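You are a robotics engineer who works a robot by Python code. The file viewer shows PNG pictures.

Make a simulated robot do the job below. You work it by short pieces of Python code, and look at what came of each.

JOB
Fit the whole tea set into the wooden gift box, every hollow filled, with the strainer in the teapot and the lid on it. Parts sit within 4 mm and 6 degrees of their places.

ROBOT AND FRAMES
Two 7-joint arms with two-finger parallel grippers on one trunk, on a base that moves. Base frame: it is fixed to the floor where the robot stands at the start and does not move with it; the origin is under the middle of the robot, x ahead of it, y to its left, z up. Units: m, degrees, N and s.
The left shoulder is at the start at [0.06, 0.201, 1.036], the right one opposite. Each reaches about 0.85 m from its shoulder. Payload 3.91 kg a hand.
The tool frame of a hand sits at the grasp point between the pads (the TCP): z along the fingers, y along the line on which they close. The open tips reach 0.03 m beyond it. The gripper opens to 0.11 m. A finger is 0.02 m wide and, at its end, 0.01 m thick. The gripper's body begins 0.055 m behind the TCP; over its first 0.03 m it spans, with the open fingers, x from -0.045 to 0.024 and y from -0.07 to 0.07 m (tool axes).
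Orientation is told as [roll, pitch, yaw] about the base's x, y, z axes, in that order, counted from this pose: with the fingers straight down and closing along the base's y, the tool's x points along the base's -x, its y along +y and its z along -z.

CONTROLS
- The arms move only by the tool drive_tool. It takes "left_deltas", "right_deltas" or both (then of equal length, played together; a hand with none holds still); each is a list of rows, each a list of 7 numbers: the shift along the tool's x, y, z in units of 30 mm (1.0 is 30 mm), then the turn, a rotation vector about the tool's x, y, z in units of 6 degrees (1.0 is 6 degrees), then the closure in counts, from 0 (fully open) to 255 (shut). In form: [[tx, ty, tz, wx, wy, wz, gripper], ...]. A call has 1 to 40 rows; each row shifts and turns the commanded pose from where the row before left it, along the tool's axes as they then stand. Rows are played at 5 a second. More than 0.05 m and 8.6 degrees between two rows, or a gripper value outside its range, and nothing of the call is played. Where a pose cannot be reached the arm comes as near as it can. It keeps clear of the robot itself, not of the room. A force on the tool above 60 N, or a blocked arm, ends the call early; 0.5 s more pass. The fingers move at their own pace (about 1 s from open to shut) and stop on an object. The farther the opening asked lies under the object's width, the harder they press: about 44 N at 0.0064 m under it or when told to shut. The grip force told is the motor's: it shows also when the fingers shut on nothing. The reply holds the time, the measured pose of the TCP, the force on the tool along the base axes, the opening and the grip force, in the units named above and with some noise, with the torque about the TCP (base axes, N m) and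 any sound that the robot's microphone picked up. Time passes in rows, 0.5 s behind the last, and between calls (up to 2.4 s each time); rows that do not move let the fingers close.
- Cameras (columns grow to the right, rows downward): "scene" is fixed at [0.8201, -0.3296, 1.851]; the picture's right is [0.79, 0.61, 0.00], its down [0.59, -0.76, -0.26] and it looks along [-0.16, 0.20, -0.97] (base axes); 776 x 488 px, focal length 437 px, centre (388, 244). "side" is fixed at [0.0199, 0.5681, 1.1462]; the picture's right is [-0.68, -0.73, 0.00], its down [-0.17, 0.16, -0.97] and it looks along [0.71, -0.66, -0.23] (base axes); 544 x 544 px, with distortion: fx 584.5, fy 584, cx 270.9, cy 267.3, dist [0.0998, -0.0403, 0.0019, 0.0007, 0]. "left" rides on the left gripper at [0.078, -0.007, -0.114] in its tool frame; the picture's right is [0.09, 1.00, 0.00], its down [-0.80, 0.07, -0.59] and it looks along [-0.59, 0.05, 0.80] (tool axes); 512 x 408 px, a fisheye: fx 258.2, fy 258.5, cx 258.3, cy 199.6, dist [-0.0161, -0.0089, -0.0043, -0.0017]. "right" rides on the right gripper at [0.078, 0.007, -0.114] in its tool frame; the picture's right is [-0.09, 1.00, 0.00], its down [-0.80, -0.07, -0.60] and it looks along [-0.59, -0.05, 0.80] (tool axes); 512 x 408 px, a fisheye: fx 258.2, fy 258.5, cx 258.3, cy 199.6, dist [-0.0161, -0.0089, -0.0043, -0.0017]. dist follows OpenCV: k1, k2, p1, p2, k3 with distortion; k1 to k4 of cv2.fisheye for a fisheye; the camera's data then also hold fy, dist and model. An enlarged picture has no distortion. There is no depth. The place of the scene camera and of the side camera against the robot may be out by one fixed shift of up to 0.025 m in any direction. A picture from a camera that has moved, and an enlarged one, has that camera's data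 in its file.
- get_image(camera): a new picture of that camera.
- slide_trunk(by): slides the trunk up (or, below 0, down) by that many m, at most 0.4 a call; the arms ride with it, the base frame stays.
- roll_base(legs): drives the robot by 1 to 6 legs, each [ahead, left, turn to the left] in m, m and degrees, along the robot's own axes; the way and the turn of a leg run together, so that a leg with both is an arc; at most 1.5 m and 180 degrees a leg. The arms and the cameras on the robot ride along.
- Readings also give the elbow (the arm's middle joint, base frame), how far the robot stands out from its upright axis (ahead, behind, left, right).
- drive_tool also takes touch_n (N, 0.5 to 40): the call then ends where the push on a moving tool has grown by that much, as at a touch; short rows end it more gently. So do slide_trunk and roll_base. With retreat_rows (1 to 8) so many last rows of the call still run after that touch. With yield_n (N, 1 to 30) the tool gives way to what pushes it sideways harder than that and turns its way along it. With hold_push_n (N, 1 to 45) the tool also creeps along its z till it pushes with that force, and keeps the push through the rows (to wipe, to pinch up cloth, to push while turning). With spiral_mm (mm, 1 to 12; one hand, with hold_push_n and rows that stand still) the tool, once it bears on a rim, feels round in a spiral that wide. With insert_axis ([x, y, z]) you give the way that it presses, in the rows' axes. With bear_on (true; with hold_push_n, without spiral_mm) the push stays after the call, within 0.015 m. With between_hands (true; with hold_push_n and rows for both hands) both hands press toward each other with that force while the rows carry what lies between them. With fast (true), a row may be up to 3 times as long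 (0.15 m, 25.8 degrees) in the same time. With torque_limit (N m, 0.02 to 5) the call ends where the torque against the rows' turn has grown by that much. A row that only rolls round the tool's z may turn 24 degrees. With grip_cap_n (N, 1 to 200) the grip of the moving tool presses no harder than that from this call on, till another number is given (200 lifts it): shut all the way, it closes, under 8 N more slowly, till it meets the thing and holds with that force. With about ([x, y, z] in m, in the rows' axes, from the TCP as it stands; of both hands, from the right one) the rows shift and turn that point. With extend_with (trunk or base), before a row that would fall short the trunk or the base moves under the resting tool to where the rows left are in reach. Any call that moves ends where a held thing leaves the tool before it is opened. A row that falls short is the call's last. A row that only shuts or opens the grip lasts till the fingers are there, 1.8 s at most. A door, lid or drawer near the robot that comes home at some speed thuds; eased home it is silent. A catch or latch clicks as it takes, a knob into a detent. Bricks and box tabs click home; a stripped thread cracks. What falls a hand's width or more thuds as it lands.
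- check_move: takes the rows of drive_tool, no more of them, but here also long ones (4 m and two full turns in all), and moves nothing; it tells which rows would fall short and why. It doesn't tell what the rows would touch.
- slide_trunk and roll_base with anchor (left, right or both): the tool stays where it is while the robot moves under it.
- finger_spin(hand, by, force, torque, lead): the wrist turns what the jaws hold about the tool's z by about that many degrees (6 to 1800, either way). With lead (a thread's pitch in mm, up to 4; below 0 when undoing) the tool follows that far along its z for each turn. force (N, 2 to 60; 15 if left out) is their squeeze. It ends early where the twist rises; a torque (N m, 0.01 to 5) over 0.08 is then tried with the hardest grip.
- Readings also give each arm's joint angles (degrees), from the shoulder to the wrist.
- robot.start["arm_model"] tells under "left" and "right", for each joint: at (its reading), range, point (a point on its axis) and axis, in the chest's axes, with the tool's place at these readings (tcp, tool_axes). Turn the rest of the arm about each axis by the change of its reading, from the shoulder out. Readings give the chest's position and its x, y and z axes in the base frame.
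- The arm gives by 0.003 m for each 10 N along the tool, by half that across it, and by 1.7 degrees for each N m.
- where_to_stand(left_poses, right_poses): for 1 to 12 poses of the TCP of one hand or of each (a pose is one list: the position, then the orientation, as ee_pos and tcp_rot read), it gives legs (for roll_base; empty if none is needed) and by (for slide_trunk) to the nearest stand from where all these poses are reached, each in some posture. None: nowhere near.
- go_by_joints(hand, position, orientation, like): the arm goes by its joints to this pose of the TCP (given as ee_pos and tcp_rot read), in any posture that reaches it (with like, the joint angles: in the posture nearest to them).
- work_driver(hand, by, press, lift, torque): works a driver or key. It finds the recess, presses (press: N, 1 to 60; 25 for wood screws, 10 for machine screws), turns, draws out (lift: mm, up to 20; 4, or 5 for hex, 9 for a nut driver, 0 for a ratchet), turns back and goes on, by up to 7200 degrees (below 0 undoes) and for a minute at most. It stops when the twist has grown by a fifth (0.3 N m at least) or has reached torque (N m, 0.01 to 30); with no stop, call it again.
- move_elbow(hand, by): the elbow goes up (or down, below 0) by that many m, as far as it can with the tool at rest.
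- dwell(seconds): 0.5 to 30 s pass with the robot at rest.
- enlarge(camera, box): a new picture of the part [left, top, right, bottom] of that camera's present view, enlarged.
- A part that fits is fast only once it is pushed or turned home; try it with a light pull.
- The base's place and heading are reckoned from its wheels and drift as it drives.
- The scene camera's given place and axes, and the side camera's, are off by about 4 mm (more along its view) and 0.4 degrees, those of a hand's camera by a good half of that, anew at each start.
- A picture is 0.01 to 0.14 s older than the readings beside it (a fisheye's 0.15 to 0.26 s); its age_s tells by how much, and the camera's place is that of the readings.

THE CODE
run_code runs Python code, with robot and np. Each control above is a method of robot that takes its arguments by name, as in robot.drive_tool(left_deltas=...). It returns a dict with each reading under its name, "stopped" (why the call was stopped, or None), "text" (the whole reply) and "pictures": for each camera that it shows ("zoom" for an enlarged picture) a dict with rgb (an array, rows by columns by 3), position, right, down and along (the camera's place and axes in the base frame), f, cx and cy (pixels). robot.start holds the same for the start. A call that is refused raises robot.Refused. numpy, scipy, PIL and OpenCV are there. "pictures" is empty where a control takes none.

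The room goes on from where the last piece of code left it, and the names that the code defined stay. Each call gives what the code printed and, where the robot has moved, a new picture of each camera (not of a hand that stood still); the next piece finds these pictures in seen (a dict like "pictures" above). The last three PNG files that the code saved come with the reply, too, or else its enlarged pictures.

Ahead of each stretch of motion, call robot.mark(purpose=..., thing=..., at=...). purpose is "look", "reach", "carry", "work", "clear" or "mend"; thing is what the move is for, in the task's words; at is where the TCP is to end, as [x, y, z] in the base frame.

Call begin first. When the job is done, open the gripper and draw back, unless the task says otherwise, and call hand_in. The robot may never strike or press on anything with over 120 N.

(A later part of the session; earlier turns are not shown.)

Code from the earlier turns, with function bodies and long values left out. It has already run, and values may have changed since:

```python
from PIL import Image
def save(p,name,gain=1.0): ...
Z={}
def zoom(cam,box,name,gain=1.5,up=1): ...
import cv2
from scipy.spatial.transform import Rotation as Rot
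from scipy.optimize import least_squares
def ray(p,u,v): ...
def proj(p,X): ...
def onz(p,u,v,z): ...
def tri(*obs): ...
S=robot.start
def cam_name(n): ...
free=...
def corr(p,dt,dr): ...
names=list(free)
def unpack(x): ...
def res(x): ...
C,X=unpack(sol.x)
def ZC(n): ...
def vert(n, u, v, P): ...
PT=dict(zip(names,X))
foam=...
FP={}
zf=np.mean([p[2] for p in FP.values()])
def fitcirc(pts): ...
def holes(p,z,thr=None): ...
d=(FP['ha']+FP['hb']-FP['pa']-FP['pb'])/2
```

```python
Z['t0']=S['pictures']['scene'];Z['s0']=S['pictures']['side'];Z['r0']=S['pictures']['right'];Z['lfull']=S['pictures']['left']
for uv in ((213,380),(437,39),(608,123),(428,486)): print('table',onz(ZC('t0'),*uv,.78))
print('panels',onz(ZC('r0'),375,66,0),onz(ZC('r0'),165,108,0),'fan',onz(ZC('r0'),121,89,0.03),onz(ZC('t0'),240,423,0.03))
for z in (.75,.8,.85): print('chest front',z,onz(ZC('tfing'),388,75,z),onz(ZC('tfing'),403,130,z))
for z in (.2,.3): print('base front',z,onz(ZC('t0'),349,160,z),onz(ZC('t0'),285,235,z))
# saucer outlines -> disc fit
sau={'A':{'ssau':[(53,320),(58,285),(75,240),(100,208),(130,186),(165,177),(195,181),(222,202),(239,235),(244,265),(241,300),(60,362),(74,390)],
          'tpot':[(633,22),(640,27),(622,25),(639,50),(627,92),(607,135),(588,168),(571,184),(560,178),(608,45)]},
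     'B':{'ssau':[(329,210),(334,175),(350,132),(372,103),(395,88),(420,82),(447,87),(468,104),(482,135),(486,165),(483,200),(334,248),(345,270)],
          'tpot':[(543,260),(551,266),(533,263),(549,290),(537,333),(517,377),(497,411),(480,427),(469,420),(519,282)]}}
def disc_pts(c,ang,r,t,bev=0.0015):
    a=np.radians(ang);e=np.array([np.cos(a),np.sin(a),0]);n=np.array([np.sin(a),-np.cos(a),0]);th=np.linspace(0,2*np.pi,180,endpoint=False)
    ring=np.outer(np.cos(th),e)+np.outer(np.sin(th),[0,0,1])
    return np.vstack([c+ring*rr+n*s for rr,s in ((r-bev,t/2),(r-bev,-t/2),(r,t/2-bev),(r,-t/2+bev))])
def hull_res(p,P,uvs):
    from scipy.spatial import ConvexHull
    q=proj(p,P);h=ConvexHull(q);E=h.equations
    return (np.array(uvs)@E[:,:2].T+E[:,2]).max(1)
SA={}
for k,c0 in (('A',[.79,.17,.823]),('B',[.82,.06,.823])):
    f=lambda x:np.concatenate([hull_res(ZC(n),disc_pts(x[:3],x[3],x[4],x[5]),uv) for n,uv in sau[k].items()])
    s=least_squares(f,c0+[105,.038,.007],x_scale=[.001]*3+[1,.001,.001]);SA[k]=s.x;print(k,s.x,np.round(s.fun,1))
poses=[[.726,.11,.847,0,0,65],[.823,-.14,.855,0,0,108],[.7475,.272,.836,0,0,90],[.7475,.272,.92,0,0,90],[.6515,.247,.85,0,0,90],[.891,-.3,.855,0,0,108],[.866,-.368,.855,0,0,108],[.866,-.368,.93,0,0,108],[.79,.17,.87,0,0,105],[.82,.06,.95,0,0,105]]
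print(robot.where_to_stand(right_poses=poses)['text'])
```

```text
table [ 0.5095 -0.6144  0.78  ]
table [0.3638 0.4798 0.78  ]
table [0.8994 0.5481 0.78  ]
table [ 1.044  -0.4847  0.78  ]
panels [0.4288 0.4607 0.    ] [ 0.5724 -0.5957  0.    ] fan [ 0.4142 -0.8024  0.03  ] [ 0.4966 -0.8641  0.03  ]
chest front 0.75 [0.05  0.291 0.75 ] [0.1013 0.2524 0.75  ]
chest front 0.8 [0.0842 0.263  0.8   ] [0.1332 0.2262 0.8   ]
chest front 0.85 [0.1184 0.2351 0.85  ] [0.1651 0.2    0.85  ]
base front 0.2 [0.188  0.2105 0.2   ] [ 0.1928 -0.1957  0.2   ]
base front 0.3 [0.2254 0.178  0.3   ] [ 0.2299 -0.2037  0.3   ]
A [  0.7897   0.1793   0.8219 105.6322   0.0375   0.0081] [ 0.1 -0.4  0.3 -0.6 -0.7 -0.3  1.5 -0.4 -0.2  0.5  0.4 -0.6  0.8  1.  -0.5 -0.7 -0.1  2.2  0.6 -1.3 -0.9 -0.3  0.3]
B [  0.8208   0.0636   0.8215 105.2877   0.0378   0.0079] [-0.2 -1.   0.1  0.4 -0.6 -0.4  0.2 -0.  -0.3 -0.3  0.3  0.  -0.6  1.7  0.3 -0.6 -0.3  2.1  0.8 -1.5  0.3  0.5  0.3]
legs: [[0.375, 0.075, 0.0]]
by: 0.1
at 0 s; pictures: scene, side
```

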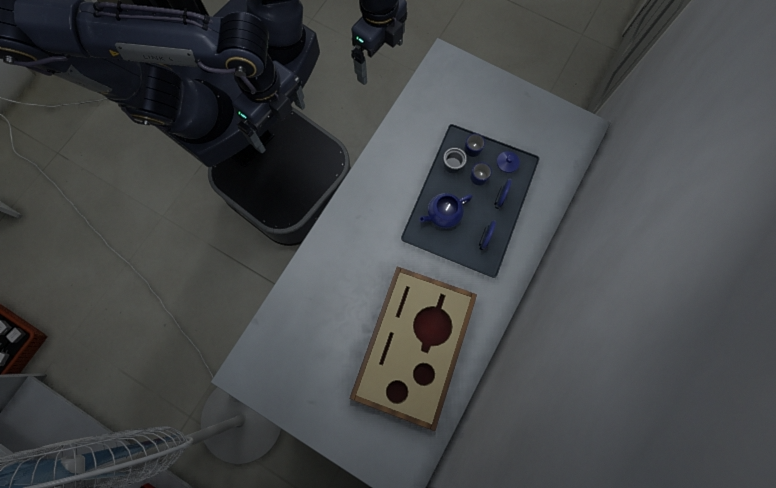

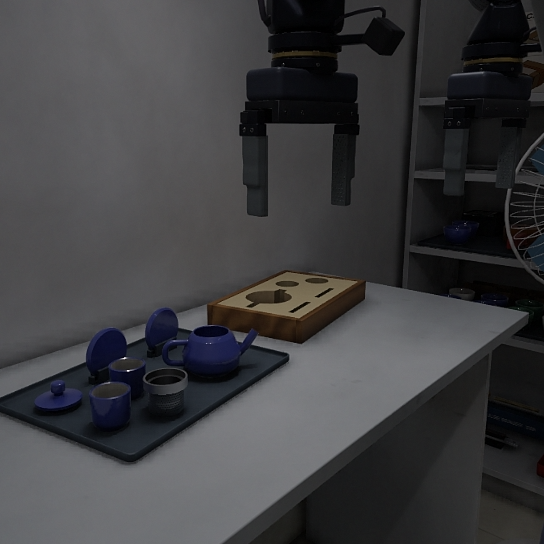

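```python
zoom('scene',[90,0,360,250],'trobot',gain=2.2)
AM=S['arm_model']
def fk(h,q):
    m=AM[h];R=np.eye(3);t=np.zeros(3);pts=[]
    for p,a,q0,qi in zip(m['point'],m['axis'],m['at'],q):
        p=np.array(p);a=np.array(a)/np.linalg.norm(a);pts.append(R@p+t)
        Ri=Rot.from_rotvec(a*np.radians(qi-q0)).as_matrix();t=R@(p-Ri@p)+t;R=R@Ri
    return R@np.array(m['tcp'])+t,R@np.array(m['tool_axes']).T,np.array(pts)
p=np.array(AM['right']['point'])
print(np.linalg.norm(p[3]-p[1]),np.linalg.norm(p[5]-p[3]),np.linalg.norm(p[5]-p[1]))
for e in (2,10,20,30,40,60):
    q=list(AM['right']['at']);q[3]=e;_,_,pp=fk('right',q);print(e,np.linalg.norm(pp[5]-pp[1]))
R0=np.diag([-1.,1,-1])
def Rof(rpy): return Rot.from_euler('xyz',rpy,degrees=True).as_matrix()@R0
for bx,by,hd in ((.24,.05,7.6),(.24,0.03,7.6),(.26,0.03,7.6),(.28,0.03,7.6),(.3,0.03,7.6)):
    a=np.radians(hd);sh=np.array([bx+.06*np.cos(a)+.201*np.sin(a),by+.06*np.sin(a)-.201*np.cos(a)])
    edge=((np.array([.3638,.4798])-[bx,by])@[np.cos(np.radians(7.6)),np.sin(np.radians(7.6))])
    print(bx,by,round(edge,3),np.round([np.linalg.norm(np.array(p[:2])-sh) for p in poses],3))
```

```text
trobot (488, 776, 3) 853.4 706.2 476.3
0.3379446552321844 0.3120435866990379 0.42158883998512103
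2 0.6498920258949344
10 0.64753198281408
20 0.6401556016924912
30 0.6279154901267741
40 0.610905296804152
60 0.5631311635553539
0.24 0.05 0.18 [0.472 0.497 0.59  0.59  0.507 0.587 0.586 0.586 0.559 0.533]
0.24 0.03 0.182 [0.483 0.497 0.604 0.604 0.522 0.582 0.578 0.578 0.57  0.541]
0.26 0.03 0.162 [0.467 0.477 0.591 0.591 0.51  0.562 0.56  0.56  0.554 0.523]
0.28 0.03 0.143 [0.451 0.457 0.577 0.577 0.498 0.543 0.541 0.541 0.538 0.505]
0.3 0.03 0.123 [0.435 0.437 0.564 0.564 0.487 0.524 0.523 0.523 0.522 0.487]
at 0 s; pictures: trobot.png
```

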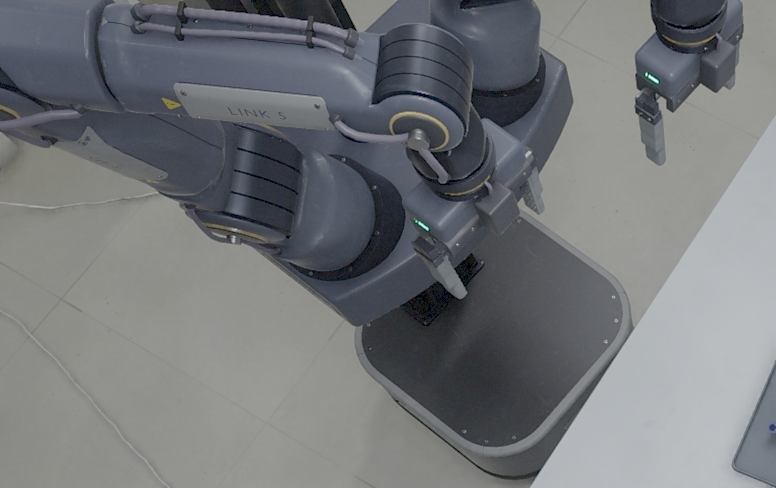

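```python
for z in (.74,.76,.78,.80,.82,.84,.86,.88):
    print(z,onz(ZC('trobot'),357,326,z),onz(ZC('trobot'),574,100,z),'|',onz(ZC('trobot'),333,299,z),onz(ZC('trobot'),565,66,z))
print(onz(ZC('trobot'),425,325,.3),onz(ZC('trobot'),483,262,.3))
for z in (.2,.25,.3,.35,.4): print(z,onz(ZC('trobot'),604,342,z),onz(ZC('trobot'),514,437,z))
zoom('right',[130,0,420,130],'rbase',gain=1.5)
zoom('side',[250,330,544,544],'sunder',gain=2.5)
```

```text
0.74 [ 0.0962 -0.2206  0.74  ] [0.096  0.2588 0.74  ] | [ 0.0396 -0.2112  0.74  ] [0.0447 0.2979 0.74  ]
0.76 [ 0.1089 -0.2225  0.76  ] [0.1087 0.2483 0.76  ] | [ 0.0533 -0.2133  0.76  ] [0.0583 0.2867 0.76  ]
0.78 [ 0.1216 -0.2245  0.78  ] [0.1214 0.2378 0.78  ] | [ 0.067  -0.2154  0.78  ] [0.072  0.2755 0.78  ]
0.8 [ 0.1344 -0.2264  0.8   ] [0.1341 0.2273 0.8   ] | [ 0.0808 -0.2175  0.8   ] [0.0856 0.2643 0.8   ]
0.82 [ 0.1471 -0.2284  0.82  ] [0.1469 0.2168 0.82  ] | [ 0.0945 -0.2196  0.82  ] [0.0993 0.253  0.82  ]
0.84 [ 0.1598 -0.2303  0.84  ] [0.1596 0.2063 0.84  ] | [ 0.1082 -0.2217  0.84  ] [0.1129 0.2418 0.84  ]
0.86 [ 0.1725 -0.2322  0.86  ] [0.1723 0.1958 0.86  ] | [ 0.122  -0.2238  0.86  ] [0.1266 0.2306 0.86  ]
0.88 [ 0.1853 -0.2342  0.88  ] [0.1851 0.1853 0.88  ] | [ 0.1357 -0.226   0.88  ] [0.1402 0.2194 0.88  ]
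[-0.0787 -0.0934  0.3   ] [-0.0805  0.0813  0.3   ]
0.2 [0.1877 0.124  0.2   ] [ 0.1765 -0.1499  0.2   ]
0.25 [0.2064 0.1104 0.25  ] [ 0.1956 -0.1553  0.25  ]
0.3 [0.2251 0.0967 0.3   ] [ 0.2146 -0.1607  0.3   ]
0.35 [0.2438 0.0831 0.35  ] [ 0.2336 -0.1661  0.35  ]
0.4 [0.2625 0.0694 0.4   ] [ 0.2527 -0.1715  0.4   ]
rbase (512, 512, 3) 285.7 212.4 479.9
sunder (544, 544, 3) 1103.4 39.3 29.7
at 0 s; pictures: rbase.png, sunder.png
```

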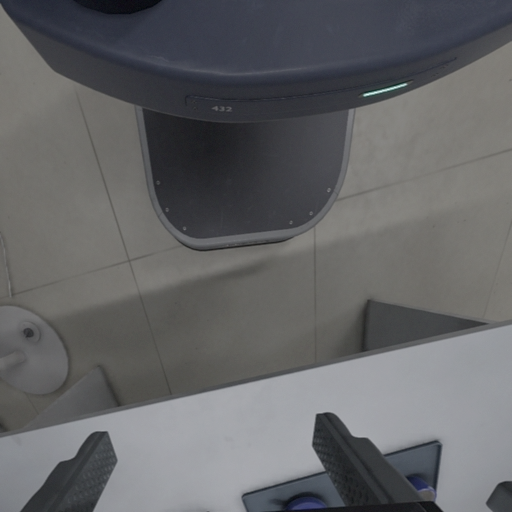

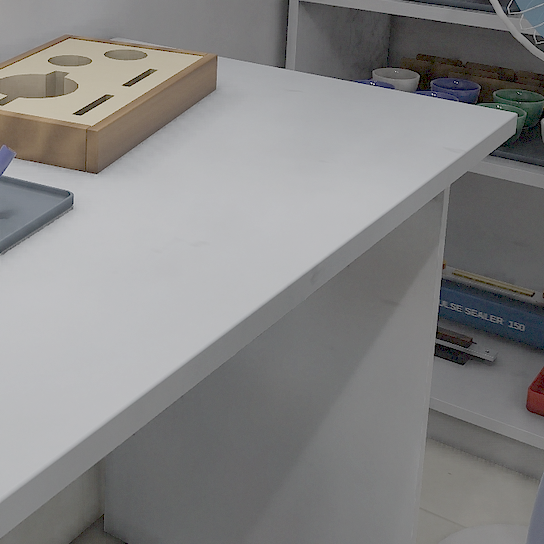

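```python
robot.mark(purpose='reach',thing='teapot',at=[0.49,0.139,1.107])
r=robot.roll_base(legs=[[0.134,-0.1035,45]])
print(r['text'])
```

```text
time_s: 2.5
left_ee_pos: [0.3598, 0.3549, 1.1042]
left_tcp_rot: [0.1, 0.1, 45.0]
left_contact_force: [0.4, 0.9, 1.1]
left_moment: [-0.04, -0.01, -0.02]
left_gripper_width: 0.11
left_grip_force: 0.1
left_joint angles: [-19.6, 15.7, 3.7, 90.8, -19.5, 82.1, 27.4]
left_elbow: [0.0597, 0.2577, 1.3528]
right_ee_pos: [0.4918, 0.1383, 1.1092]
right_tcp_rot: [0.0, 0.1, 45.0]
right_contact_force: [0.0, -0.2, -1.0]
right_moment: [0.01, -0.02, 0.01]
right_gripper_width: 0.1098
right_grip_force: 0.0
right_joint angles: [-25.3, 10.2, 7.5, 99.3, -18.2, 82.2, 37.2]
right_elbow: [0.4466, -0.1703, 1.358]
trunk travel left (down, up): [-0.48, 0.11]
robot x, y, heading: [0.1591, -0.0452, 45.0]
stands out: [0.473, 0.287, 0.357, 0.364]
chest position: [0.1617, -0.0434, 1.0352]
chest axes: [[0.7084, 0.7058, -0.0013], [-0.7058, 0.7084, -0.0003], [0.0007, 0.0011, 1.0]]
at 3 s; pictures: scene, right, left, side
```

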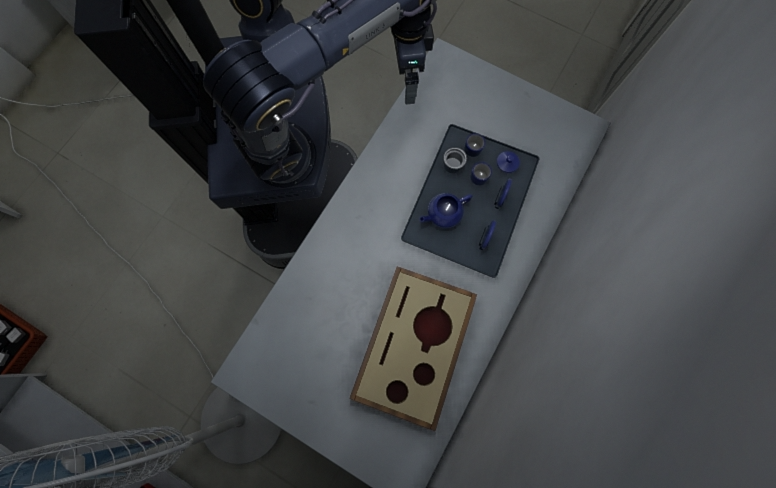

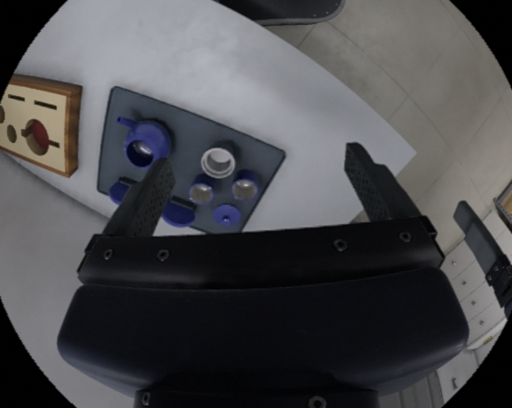

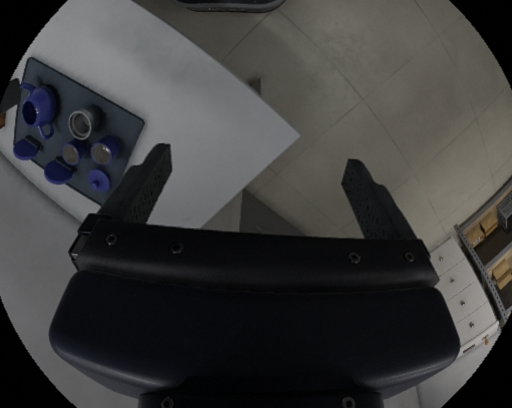

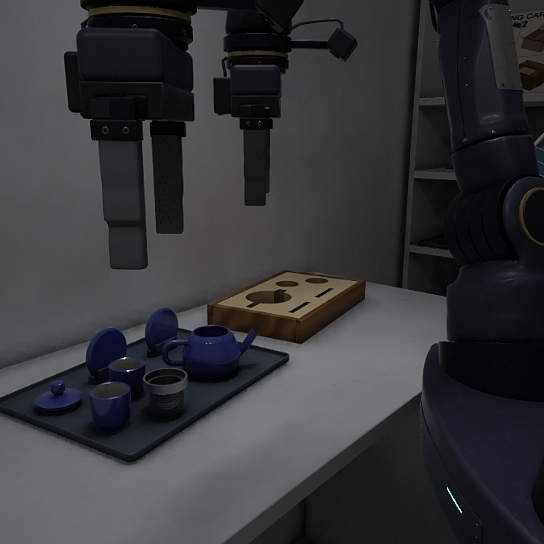

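```python
last=r
for i in range(3):
    g=robot.get_image(camera='right');p=g['pictures']['right'];print(list(g.keys()),p['position'],p['along'],p['right'])
print(seen['right']['position'],seen['right']['along'])
from PIL import ImageDraw
def circ(c,r,z=None,n=72):
    th=np.linspace(0,2*np.pi,n);z=c[2] if z is None else z
    return np.c_[c[0]+r*np.cos(th),c[1]+r*np.sin(th),np.full(n,z)]
def overlay(p,curves,name,gain=1.6,up=2,col=(255,255,0)):
    a=np.clip(255*(p['rgb'].astype(float)/255)**(1/gain),0,255).astype(np.uint8)
    im=Image.fromarray(a).resize((a.shape[1]*up,a.shape[0]*up),Image.BICUBIC);d=ImageDraw.Draw(im)
    for c in curves:
        c=np.atleast_2d(c)
        if ((c-p['position'])@p['along']).min()<=0.01: continue
        q=(proj(p,c)+.5)*up-.5
        if len(q)==1: u,v=q[0];d.line([u-4,v,u+4,v],fill=(255,0,0));d.line([u,v-4,u,v+4],fill=(255,0,0))
        else: d.line([tuple(x) for x in q],fill=col)
    im.save(name+'.png')
def world_curves():
    return [circ(PT['cupA'],.0248),circ(PT['cupB'],.0248),circ(PT['str'],.029),circ(PT['pot'],.0268),PT['spout'],PT['knob'],
      circ([.843,-.2004,zf],.0465),circ([.8663,-.3678,zf],.0258),circ([.8912,-.2999,zf],.0258)]+[np.array([FP[a+k] for k in 'abdca']) for a in('s1','s2')]+[FP[k] for k in('ha','hb','pa','pb')]
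for n,b in (('r1a',[100,80,290,240]),('r1b',[0,70,100,180])):
    zoom('right',b,n);overlay(Z[n],world_curves(),n)
zoom('side',[85,130,285,280],'sf1')
```

```text
['stopped', 'text', 'taken', 'pictures'] [0.4314 0.0874 1.2233] [ 0.4557  0.38   -0.8049] [-0.6418  0.7668 -0.0013]
['stopped', 'text', 'taken', 'pictures'] [0.4314 0.0874 1.2233] [ 0.4557  0.38   -0.8049] [-0.6418  0.7668 -0.0013]
['stopped', 'text', 'taken', 'pictures'] [0.4314 0.0874 1.2233] [ 0.4557  0.38   -0.8049] [-0.6418  0.7668 -0.0013]
[0.4314 0.0874 1.2233] [ 0.4557  0.38   -0.8049]
r1a (512, 512, 3) 555.4 437.5 370.1
r1b (512, 512, 3) 249.0 533.7 533.7
sf1 (544, 544, 3) 1602.9 505.3 442.1
at 3 s; pictures: r1a.png, r1b.png, sf1.png
```

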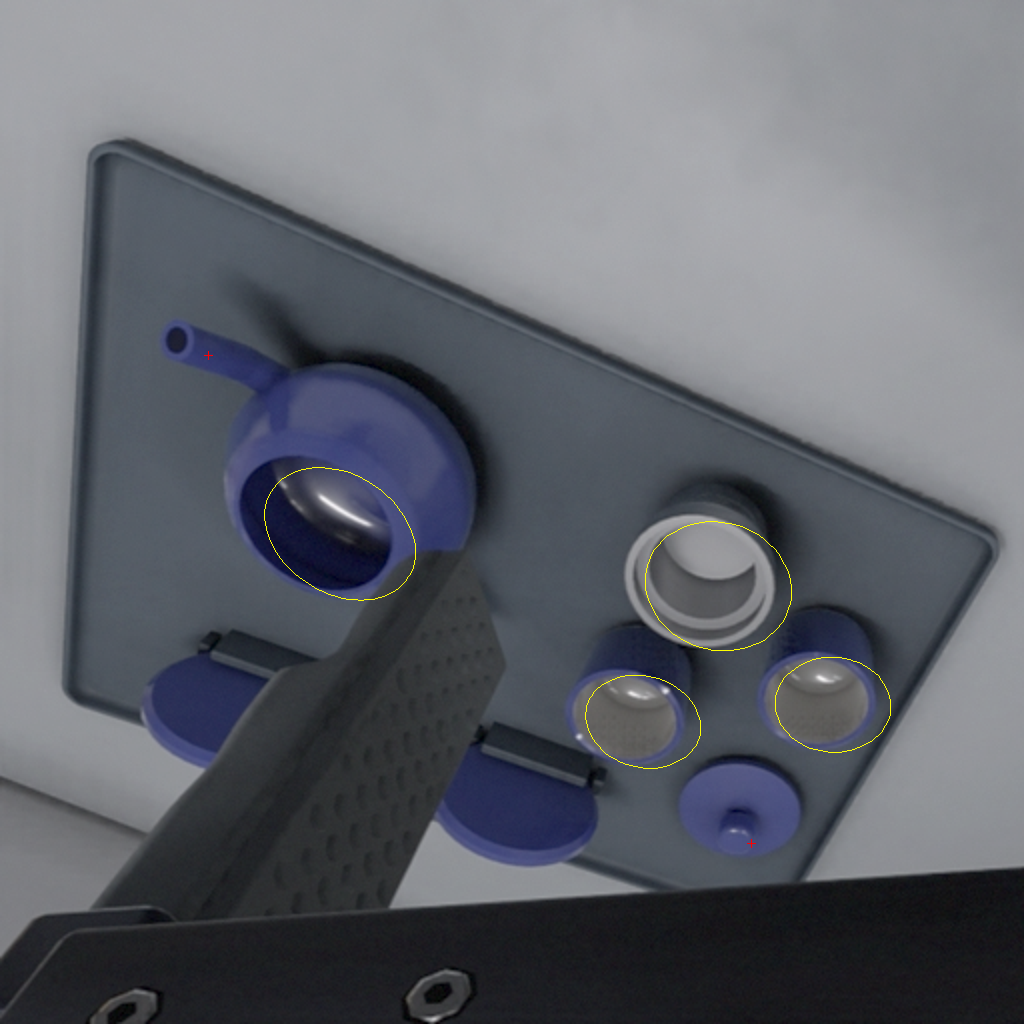

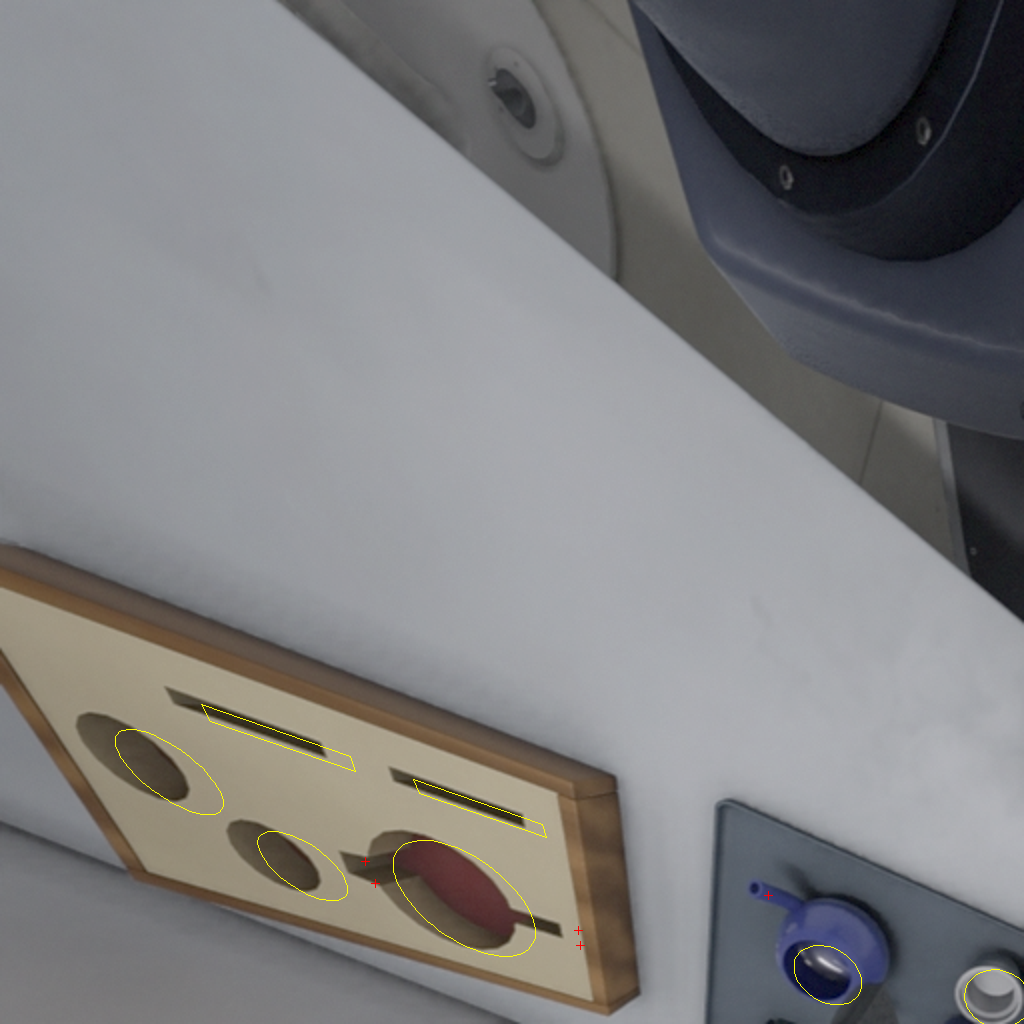

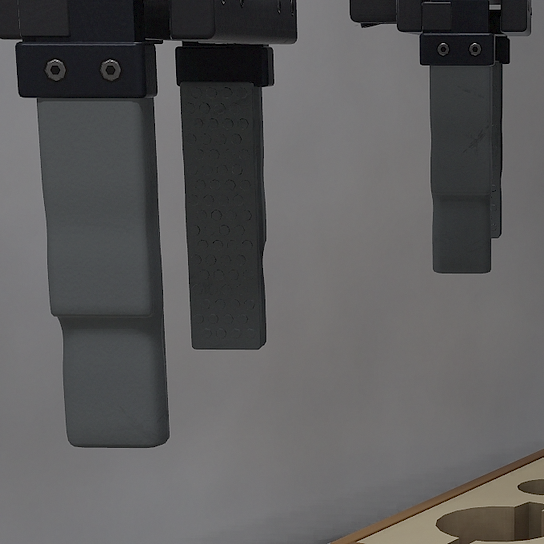

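```python
def pose(r,h='right'): return np.array(r[h+'_ee_pos']),Rof(r[h+'_tcp_rot'])
for rr,p in ((S,S['pictures']['right']),(last,Z['r1a'])):
    P,R=pose(rr);print(R.T@(p['position']-P),R.T@p['right'],R.T@p['down'],R.T@p['along'])
P,R=pose(last)
def fingers(P,R,w):
    out=[]
    for s in(-1,1):
        out.append(np.array([[.01,s*w/2,-.035],[.01,s*w/2,.03],[-.01,s*w/2,.03],[-.01,s*w/2,-.035]])@R.T+P)
    return out
for n,b in (('rfa',[80,140,200,270]),('rfb',[325,130,445,260]),('rfc',[70,120,450,290])):
    zoom('right',b,n);overlay(Z[n],fingers(P,R,.1098),n,gain=2.2)
```

```text
[ 0.0779  0.0047 -0.1161] [-0.0902  0.9959 -0.0004] [-0.8004 -0.0727 -0.5951] [-0.5927 -0.0534  0.8037]
[ 0.0789  0.0067 -0.114 ] [-0.0884  0.996   0.0011] [-0.8008 -0.0703 -0.5948] [-0.5923 -0.0535  0.8039]
rfa (512, 512, 3) 799.7 695.8 233.6
rfb (512, 512, 3) 766.7 -202.9 274.6
rfc (512, 512, 3) 259.8 252.1 247.6
at 3 s; pictures: rfa.png, rfb.png, rfc.png
```

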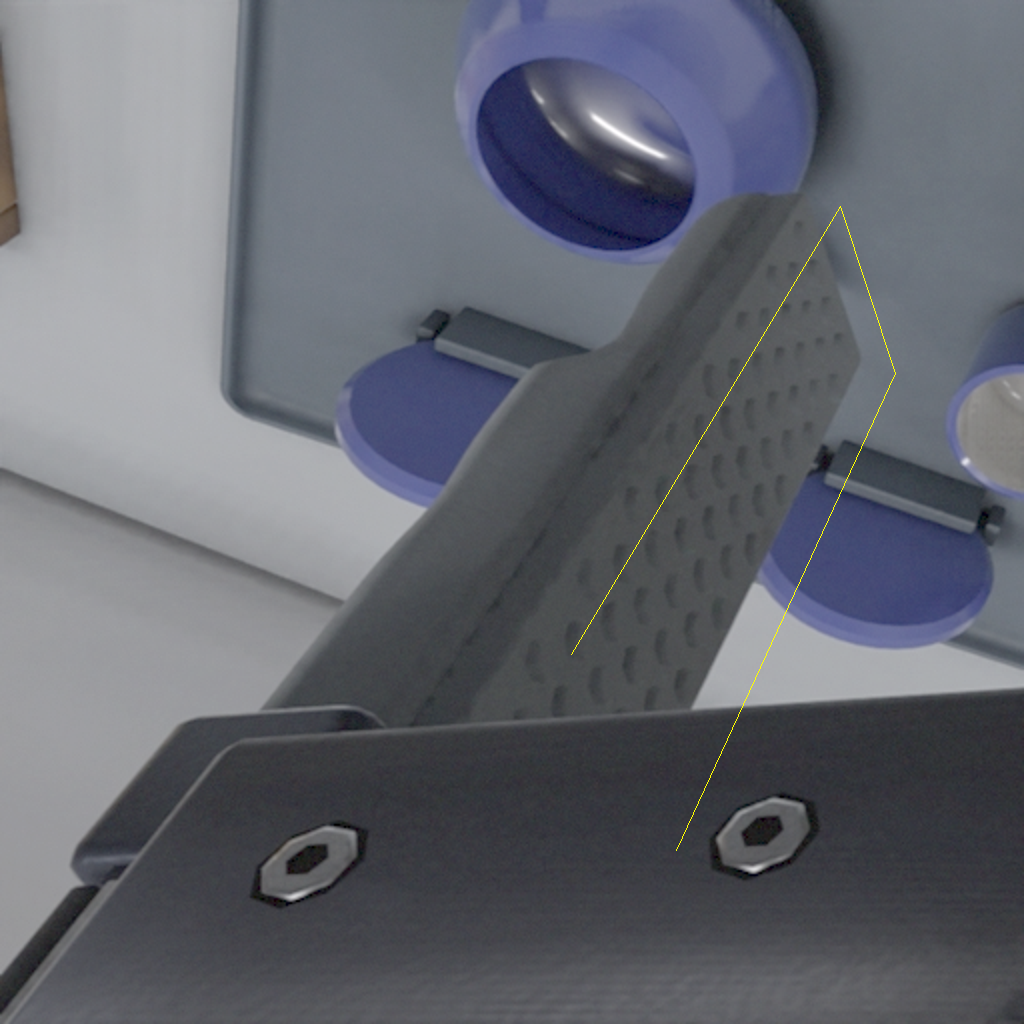

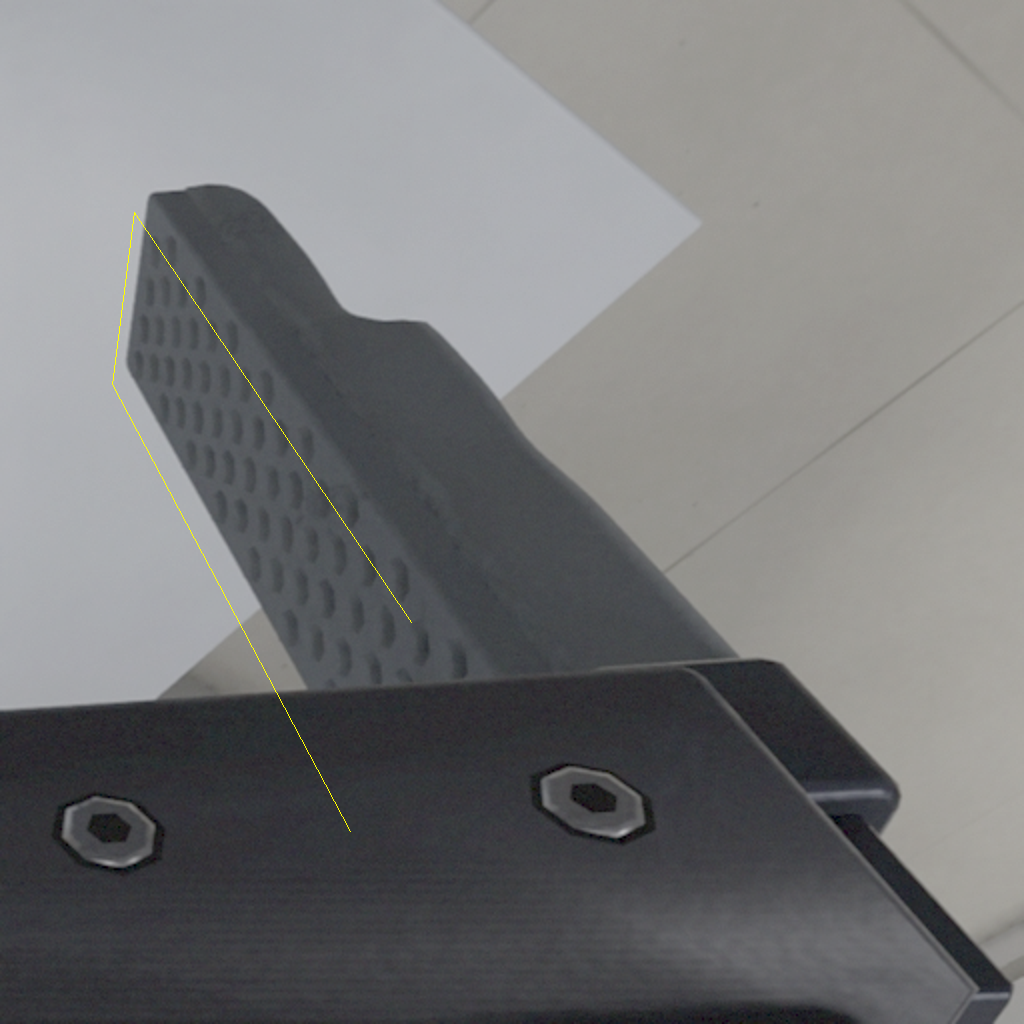

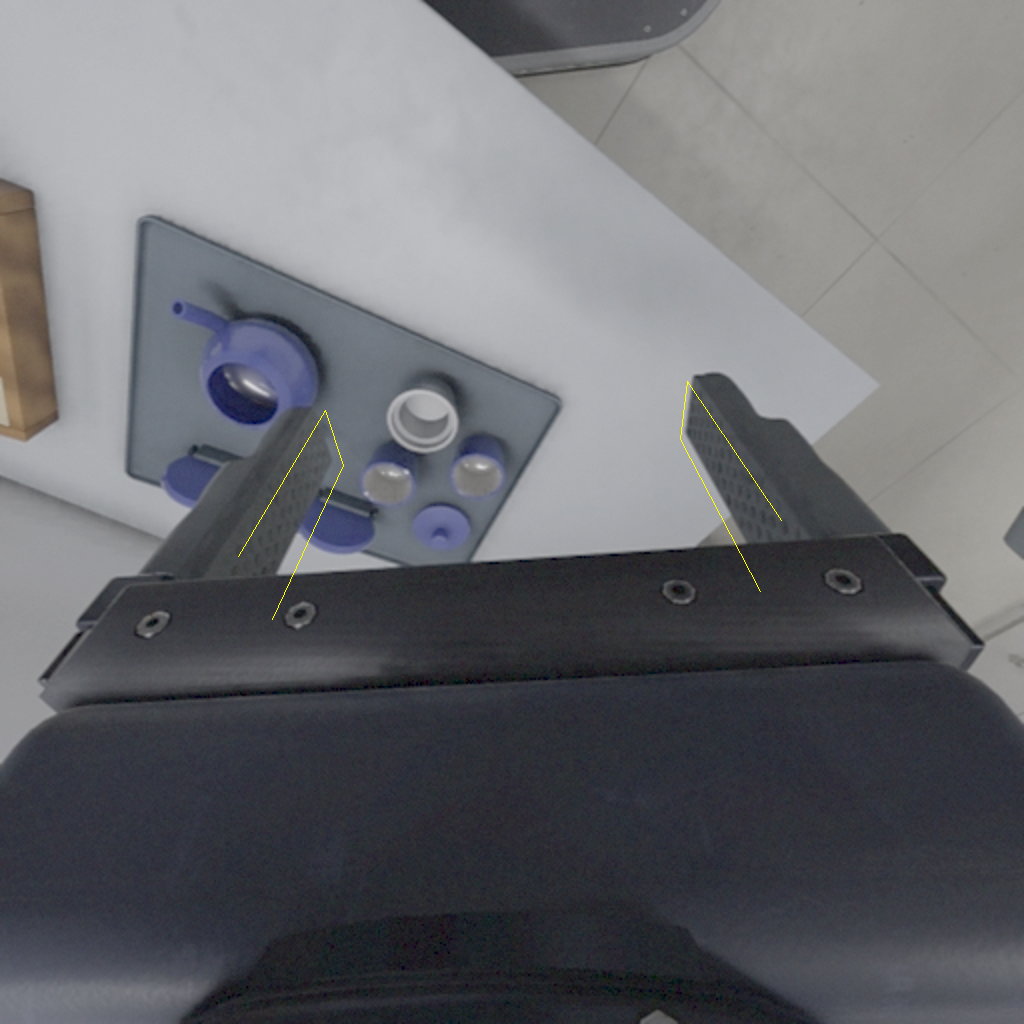

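```python
# nominal mount
cm_t=np.array([.078,.007,-.114])
_r=np.array([-0.0894,0.996,0.]);_a=np.array([-0.5925,-0.0532,0.8038]);_a/=np.linalg.norm(_a);_r-=_a*(_r@_a);_r/=np.linalg.norm(_r)
cm_R=np.c_[_r,np.cross(_a,_r),_a]
def tool_of(p):
    Rc=Rot.from_matrix(np.c_[p['right'],p['down'],p['along']]).as_matrix();R=Rc@cm_R.T
    return p['position']-R@cm_t,R
def handcam(p,m,P=None,R=None):
    if P is None: P,R=tool_of(p)
    Rc=R@Rot.from_rotvec(m[3:]).as_matrix()@cm_R;q=dict(p)
    q['position']=P+R@(cm_t+m[:3]);q['right'],q['down'],q['along']=Rc.T
    return q
h2=lambda u,v:((u+.5)/2-.5,(v+.5)/2-.5)
OBS=[]  # (point name, picture, u, v, sigma)
for k,o in list(free.items())+list(foam.items()):
    for n,u,v in o:
        if n!='l0': OBS.append((k,n,u,v,1.5))
for k,uv in dict(spout=(177,340),pot=(316,522),str=(700,580),cupB=(626,714),cupA=(818,703),knob=(736,841)).items(): OBS.append((k,'r1a',*h2(*uv),1.0))
for k,uv in dict(s2c=(165,686),s2b=(326,756),s1c=(389,767),s1b=(525,826),ha=(559,922),hb=(562,937),pa=(340,850)).items(): OBS.append((k,'r1b',*h2(*uv),1.0))
TOBS=[('rfa',(.01,-1,.03),.1098,*h2(803,193)),('rfa',(-.01,-1,.03),.1098,*h2(862,359)),('rfb',(.01,1,.03),.1098,*h2(149,193)),('rfb',(-.01,1,.03),.1098,*h2(126,363))]
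PLn,RLn=pose(last,'left');PRn,RRn=tool_of(Z['r1a'])
KOBS=[('sf1',PLn+RLn@[-.01,-.0565,.03],191,349,4),('sf1',PLn+RLn@[.01,-.0565,.03],260,350,4),('sf1',PLn+RLn@[0,.065,.03],114,447,5),
      ('sf1',PRn+RRn@[0,.065,.03],461,273,2),('sf1',PRn+RRn@[.01,-.0565,.03],501,238,2)]
W=dict(PT);W.update(FP)
STOP={'r1a':1,'r1b':1}
def BA(verbose=True):
    global M,CF,W,VC,PADOFF
    nm=sorted({o[0] for o in OBS});st=sorted({STOP[o[1]] for o in OBS if o[1] in STOP})
    def un(x): return x[:6],{'scene':(x[6:9],x[9:12]),'side':(x[12:15],x[15:18])},x[18:21],x[21],dict(zip(st,x[22:22+6*len(st)].reshape(-1,6))),dict(zip(nm,x[22+6*len(st):].reshape(-1,3)))
    def f(x):
        m,cf,od,po,vc,w=un(x);r=list(m[:3]/.002)+list(m[3:]/np.radians(.2))+[(po-.001)/.001]
        Rz=Rot.from_rotvec([0,0,od[2]]).as_matrix()
        for c,n0 in(('scene','t0'),('side','s0')):
            p0=Z[n0]['position'];r+=list((p0+cf[c][0]-(Rz@(p0+C[c][0])+[od[0],od[1],0]))/.003)+list((cf[c][1]-C[c][1]-[0,0,od[2]])/np.radians(.2))
        for v in vc.values(): r+=list(v[:3]/.0005)+list(v[3:]/np.radians(.07))
        cache={}
        def cam(n):
            if n not in cache:
                if n in STOP:
                    P,R=tool_of(Z[n]);v=vc[STOP[n]];cache[n]=handcam(Z[n],m,P+v[:3],Rot.from_rotvec(v[3:]).as_matrix()@R)
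                else: cache[n]=corr(Z[n],*cf[cam_name(n)])
            return cache[n]
        for n,(a,s,c),wd,u,v in TOBS: r+=list((proj(handcam(Z[n],m,np.zeros(3),np.eye(3)),[a,s*(wd/2+po),c])[0]-[u,v])/1.5)
        for n,P,u,v,s in KOBS: r+=list((proj(cam(n),P)[0]-[u,v])/s)
        for k,n,u,v,s in OBS: r+=list((proj(cam(n),w[k])[0]-[u,v])/s)
        return np.array(r)
    s=least_squares(f,np.r_[np.zeros(22+6*len(st)),np.ravel([W[k] for k in nm])],x_scale=.001,max_nfev=15)
    M,CF,od,PADOFF,VC,w=un(s.x);W.update(w)
    sd=np.sqrt(np.diag(np.linalg.inv(s.jac.T@s.jac)));sw=un(sd)[5]
    print('cost',s.cost,'n',len(s.fun)-len(s.x),'mount',M[:3],np.degrees(M[3:]),'sd',sd[:3],'odo',od[:2],np.degrees(od[2]),'pad',PADOFF)
    e=s.fun[-2*len(OBS):].reshape(-1,2)
    print('worst',[(OBS[i][:2],np.round(e[i],1)) for i in np.argsort(-np.abs(e).max(1))[:4]])
    if verbose:
        for k in nm: print(k,W[k],sw[k])
BA()
def ZC(n):
    c=cam_name(n)
    return handcam(Z[n],M) if c=='right' else corr(Z[n],*CF[c])
```

```text
cost 10.548219063847508 n 63 mount [-0.0016  0.0002  0.0016] [-0.1328 -0.1391  0.0169] sd [0.0006 0.0005 0.001 ] odo [0.0005 0.0005] -0.5805155883255253 pad 0.0015497613046395956
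worst [(('cupA', 'r1a'), array([-0.3, -1.1])), (('pot', 'r1a'), array([-0.2,  1. ])), (('cupB', 'r1a'), array([-0.4,  1. ])), (('s1c', 'r1b'), array([-0.3, -0.8]))]
c1 [ 0.6885 -0.1453  0.8252] [0.0014 0.0014 0.0016]
c2 [ 0.8808 -0.084   0.8258] [0.0017 0.0015 0.0018]
c3 [ 0.7859 -0.4518  0.825 ] [0.0022 0.0021 0.0022]
c4 [ 0.9774 -0.3897  0.8262] [0.0025 0.0021 0.0024]
cupA [0.6531 0.2418 0.832 ] [0.0011 0.0011 0.0014]
cupB [0.7124 0.1835 0.8317] [0.0012 0.0011 0.0014]
ha [ 0.8101 -0.1344  0.8241] [0.0015 0.0014 0.0016]
hb [ 0.823  -0.1301  0.8242] [0.0016 0.0014 0.0016]
knob [0.7492 0.2661 0.8199] [0.0013 0.0013 0.0016]
pa [ 0.8516 -0.2711  0.8237] [0.0018 0.0016 0.0018]
pb [ 0.8682 -0.2656  0.8238] [0.0019 0.0016 0.0018]
pot [0.6988 0.0467 0.8495] [0.0012 0.001  0.0013]
s1a [ 0.7344 -0.1693  0.824 ] [0.0015 0.0014 0.0015]
s1b [ 0.7436 -0.1662  0.824 ] [0.0015 0.0014 0.0015]
s1c [ 0.7584 -0.2439  0.8237] [0.0016 0.0015 0.0016]
s1d [ 0.7674 -0.2407  0.8236] [0.0017 0.0015 0.0016]
s2a [ 0.769  -0.2782  0.824 ] [0.0017 0.0016 0.0017]
s2b [ 0.7782 -0.2755  0.8242] [0.0017 0.0016 0.0017]
s2c [ 0.793  -0.3529  0.8238] [0.0019 0.0017 0.0018]
s2d [ 0.8022 -0.35    0.8237] [0.0019 0.0017 0.0018]
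spout [ 0.6681 -0.0166  0.8437] [0.0012 0.0011 0.0013]
str [0.6369 0.1708 0.8331] [0.0011 0.001  0.0013]
at 3 s; pictures: none, as the robot has not moved
```

```python
zoom('side',[155,310,260,395],'spot2')
def rect(p,O,e1,e2,r1,r2,name,res=0.00015,gain=1.8,grid=.01):
    a=np.arange(r1[0],r1[1],res);b=np.arange(r2[1],r2[0],-res);A,B=np.meshgrid(a,b)
    q=proj(p,np.array(O)+np.outer(A.ravel(),e1)+np.outer(B.ravel(),e2)).reshape(*A.shape,2).astype(np.float32)
    im=cv2.remap(p['rgb'],q[...,0],q[...,1],cv2.INTER_CUBIC)
    im=Image.fromarray(np.clip(255*(im/255.)**(1/gain),0,255).astype(np.uint8));d=ImageDraw.Draw(im,'RGBA')
    if grid:
        for g in np.arange(np.ceil(r1[0]/grid),r1[1]/grid)*grid: x=(g-r1[0])/res;d.line([x,0,x,len(b)],fill=(255,255,0,70));d.text((x+2,2),'%.0f'%(g*1000),fill=(255,255,0,255))
        for g in np.arange(np.ceil(r2[0]/grid),r2[1]/grid)*grid: y=(r2[1]-g)/res;d.line([0,y,len(a),y],fill=(255,255,0,70));d.text((2,y+2),'%.0f'%(g*1000),fill=(255,255,0,255))
    im.save(name+'.png')
dirv=lambda a:np.array([np.cos(np.radians(a)),np.sin(np.radians(a)),0])
hp=onz(ZC('tpot'),400,120,.838);print(hp,np.degrees(np.arctan2(*(hp-W['spout'])[1::-1])),np.degrees(np.arctan2(*(W['pot']-W['spout'])[1::-1])))
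rect(ZC('spot2'),[*W['pot'][:2],0],dirv(64.5),[0,0,1],(-.085,.085),(.77,.87),'a')
prof=[(.031,.787),(.0425,.799),(.045,.814),(.035,.842),(.030,.8495),(.0268,.8495)]
overlay(ZC('spot2'),[circ(W['pot'],r_,z_) for r_,z_ in prof],'b',gain=2)
overlay(ZC('spot2'),[],'c',gain=2)
```

```text
spot2 (544, 544, 3) 3043.4 600.6 -169.5
[0.7258 0.1062 0.838 ] 64.82826297170534 64.1697849448815
at 3 s; pictures: a.png, b.png, c.png
```

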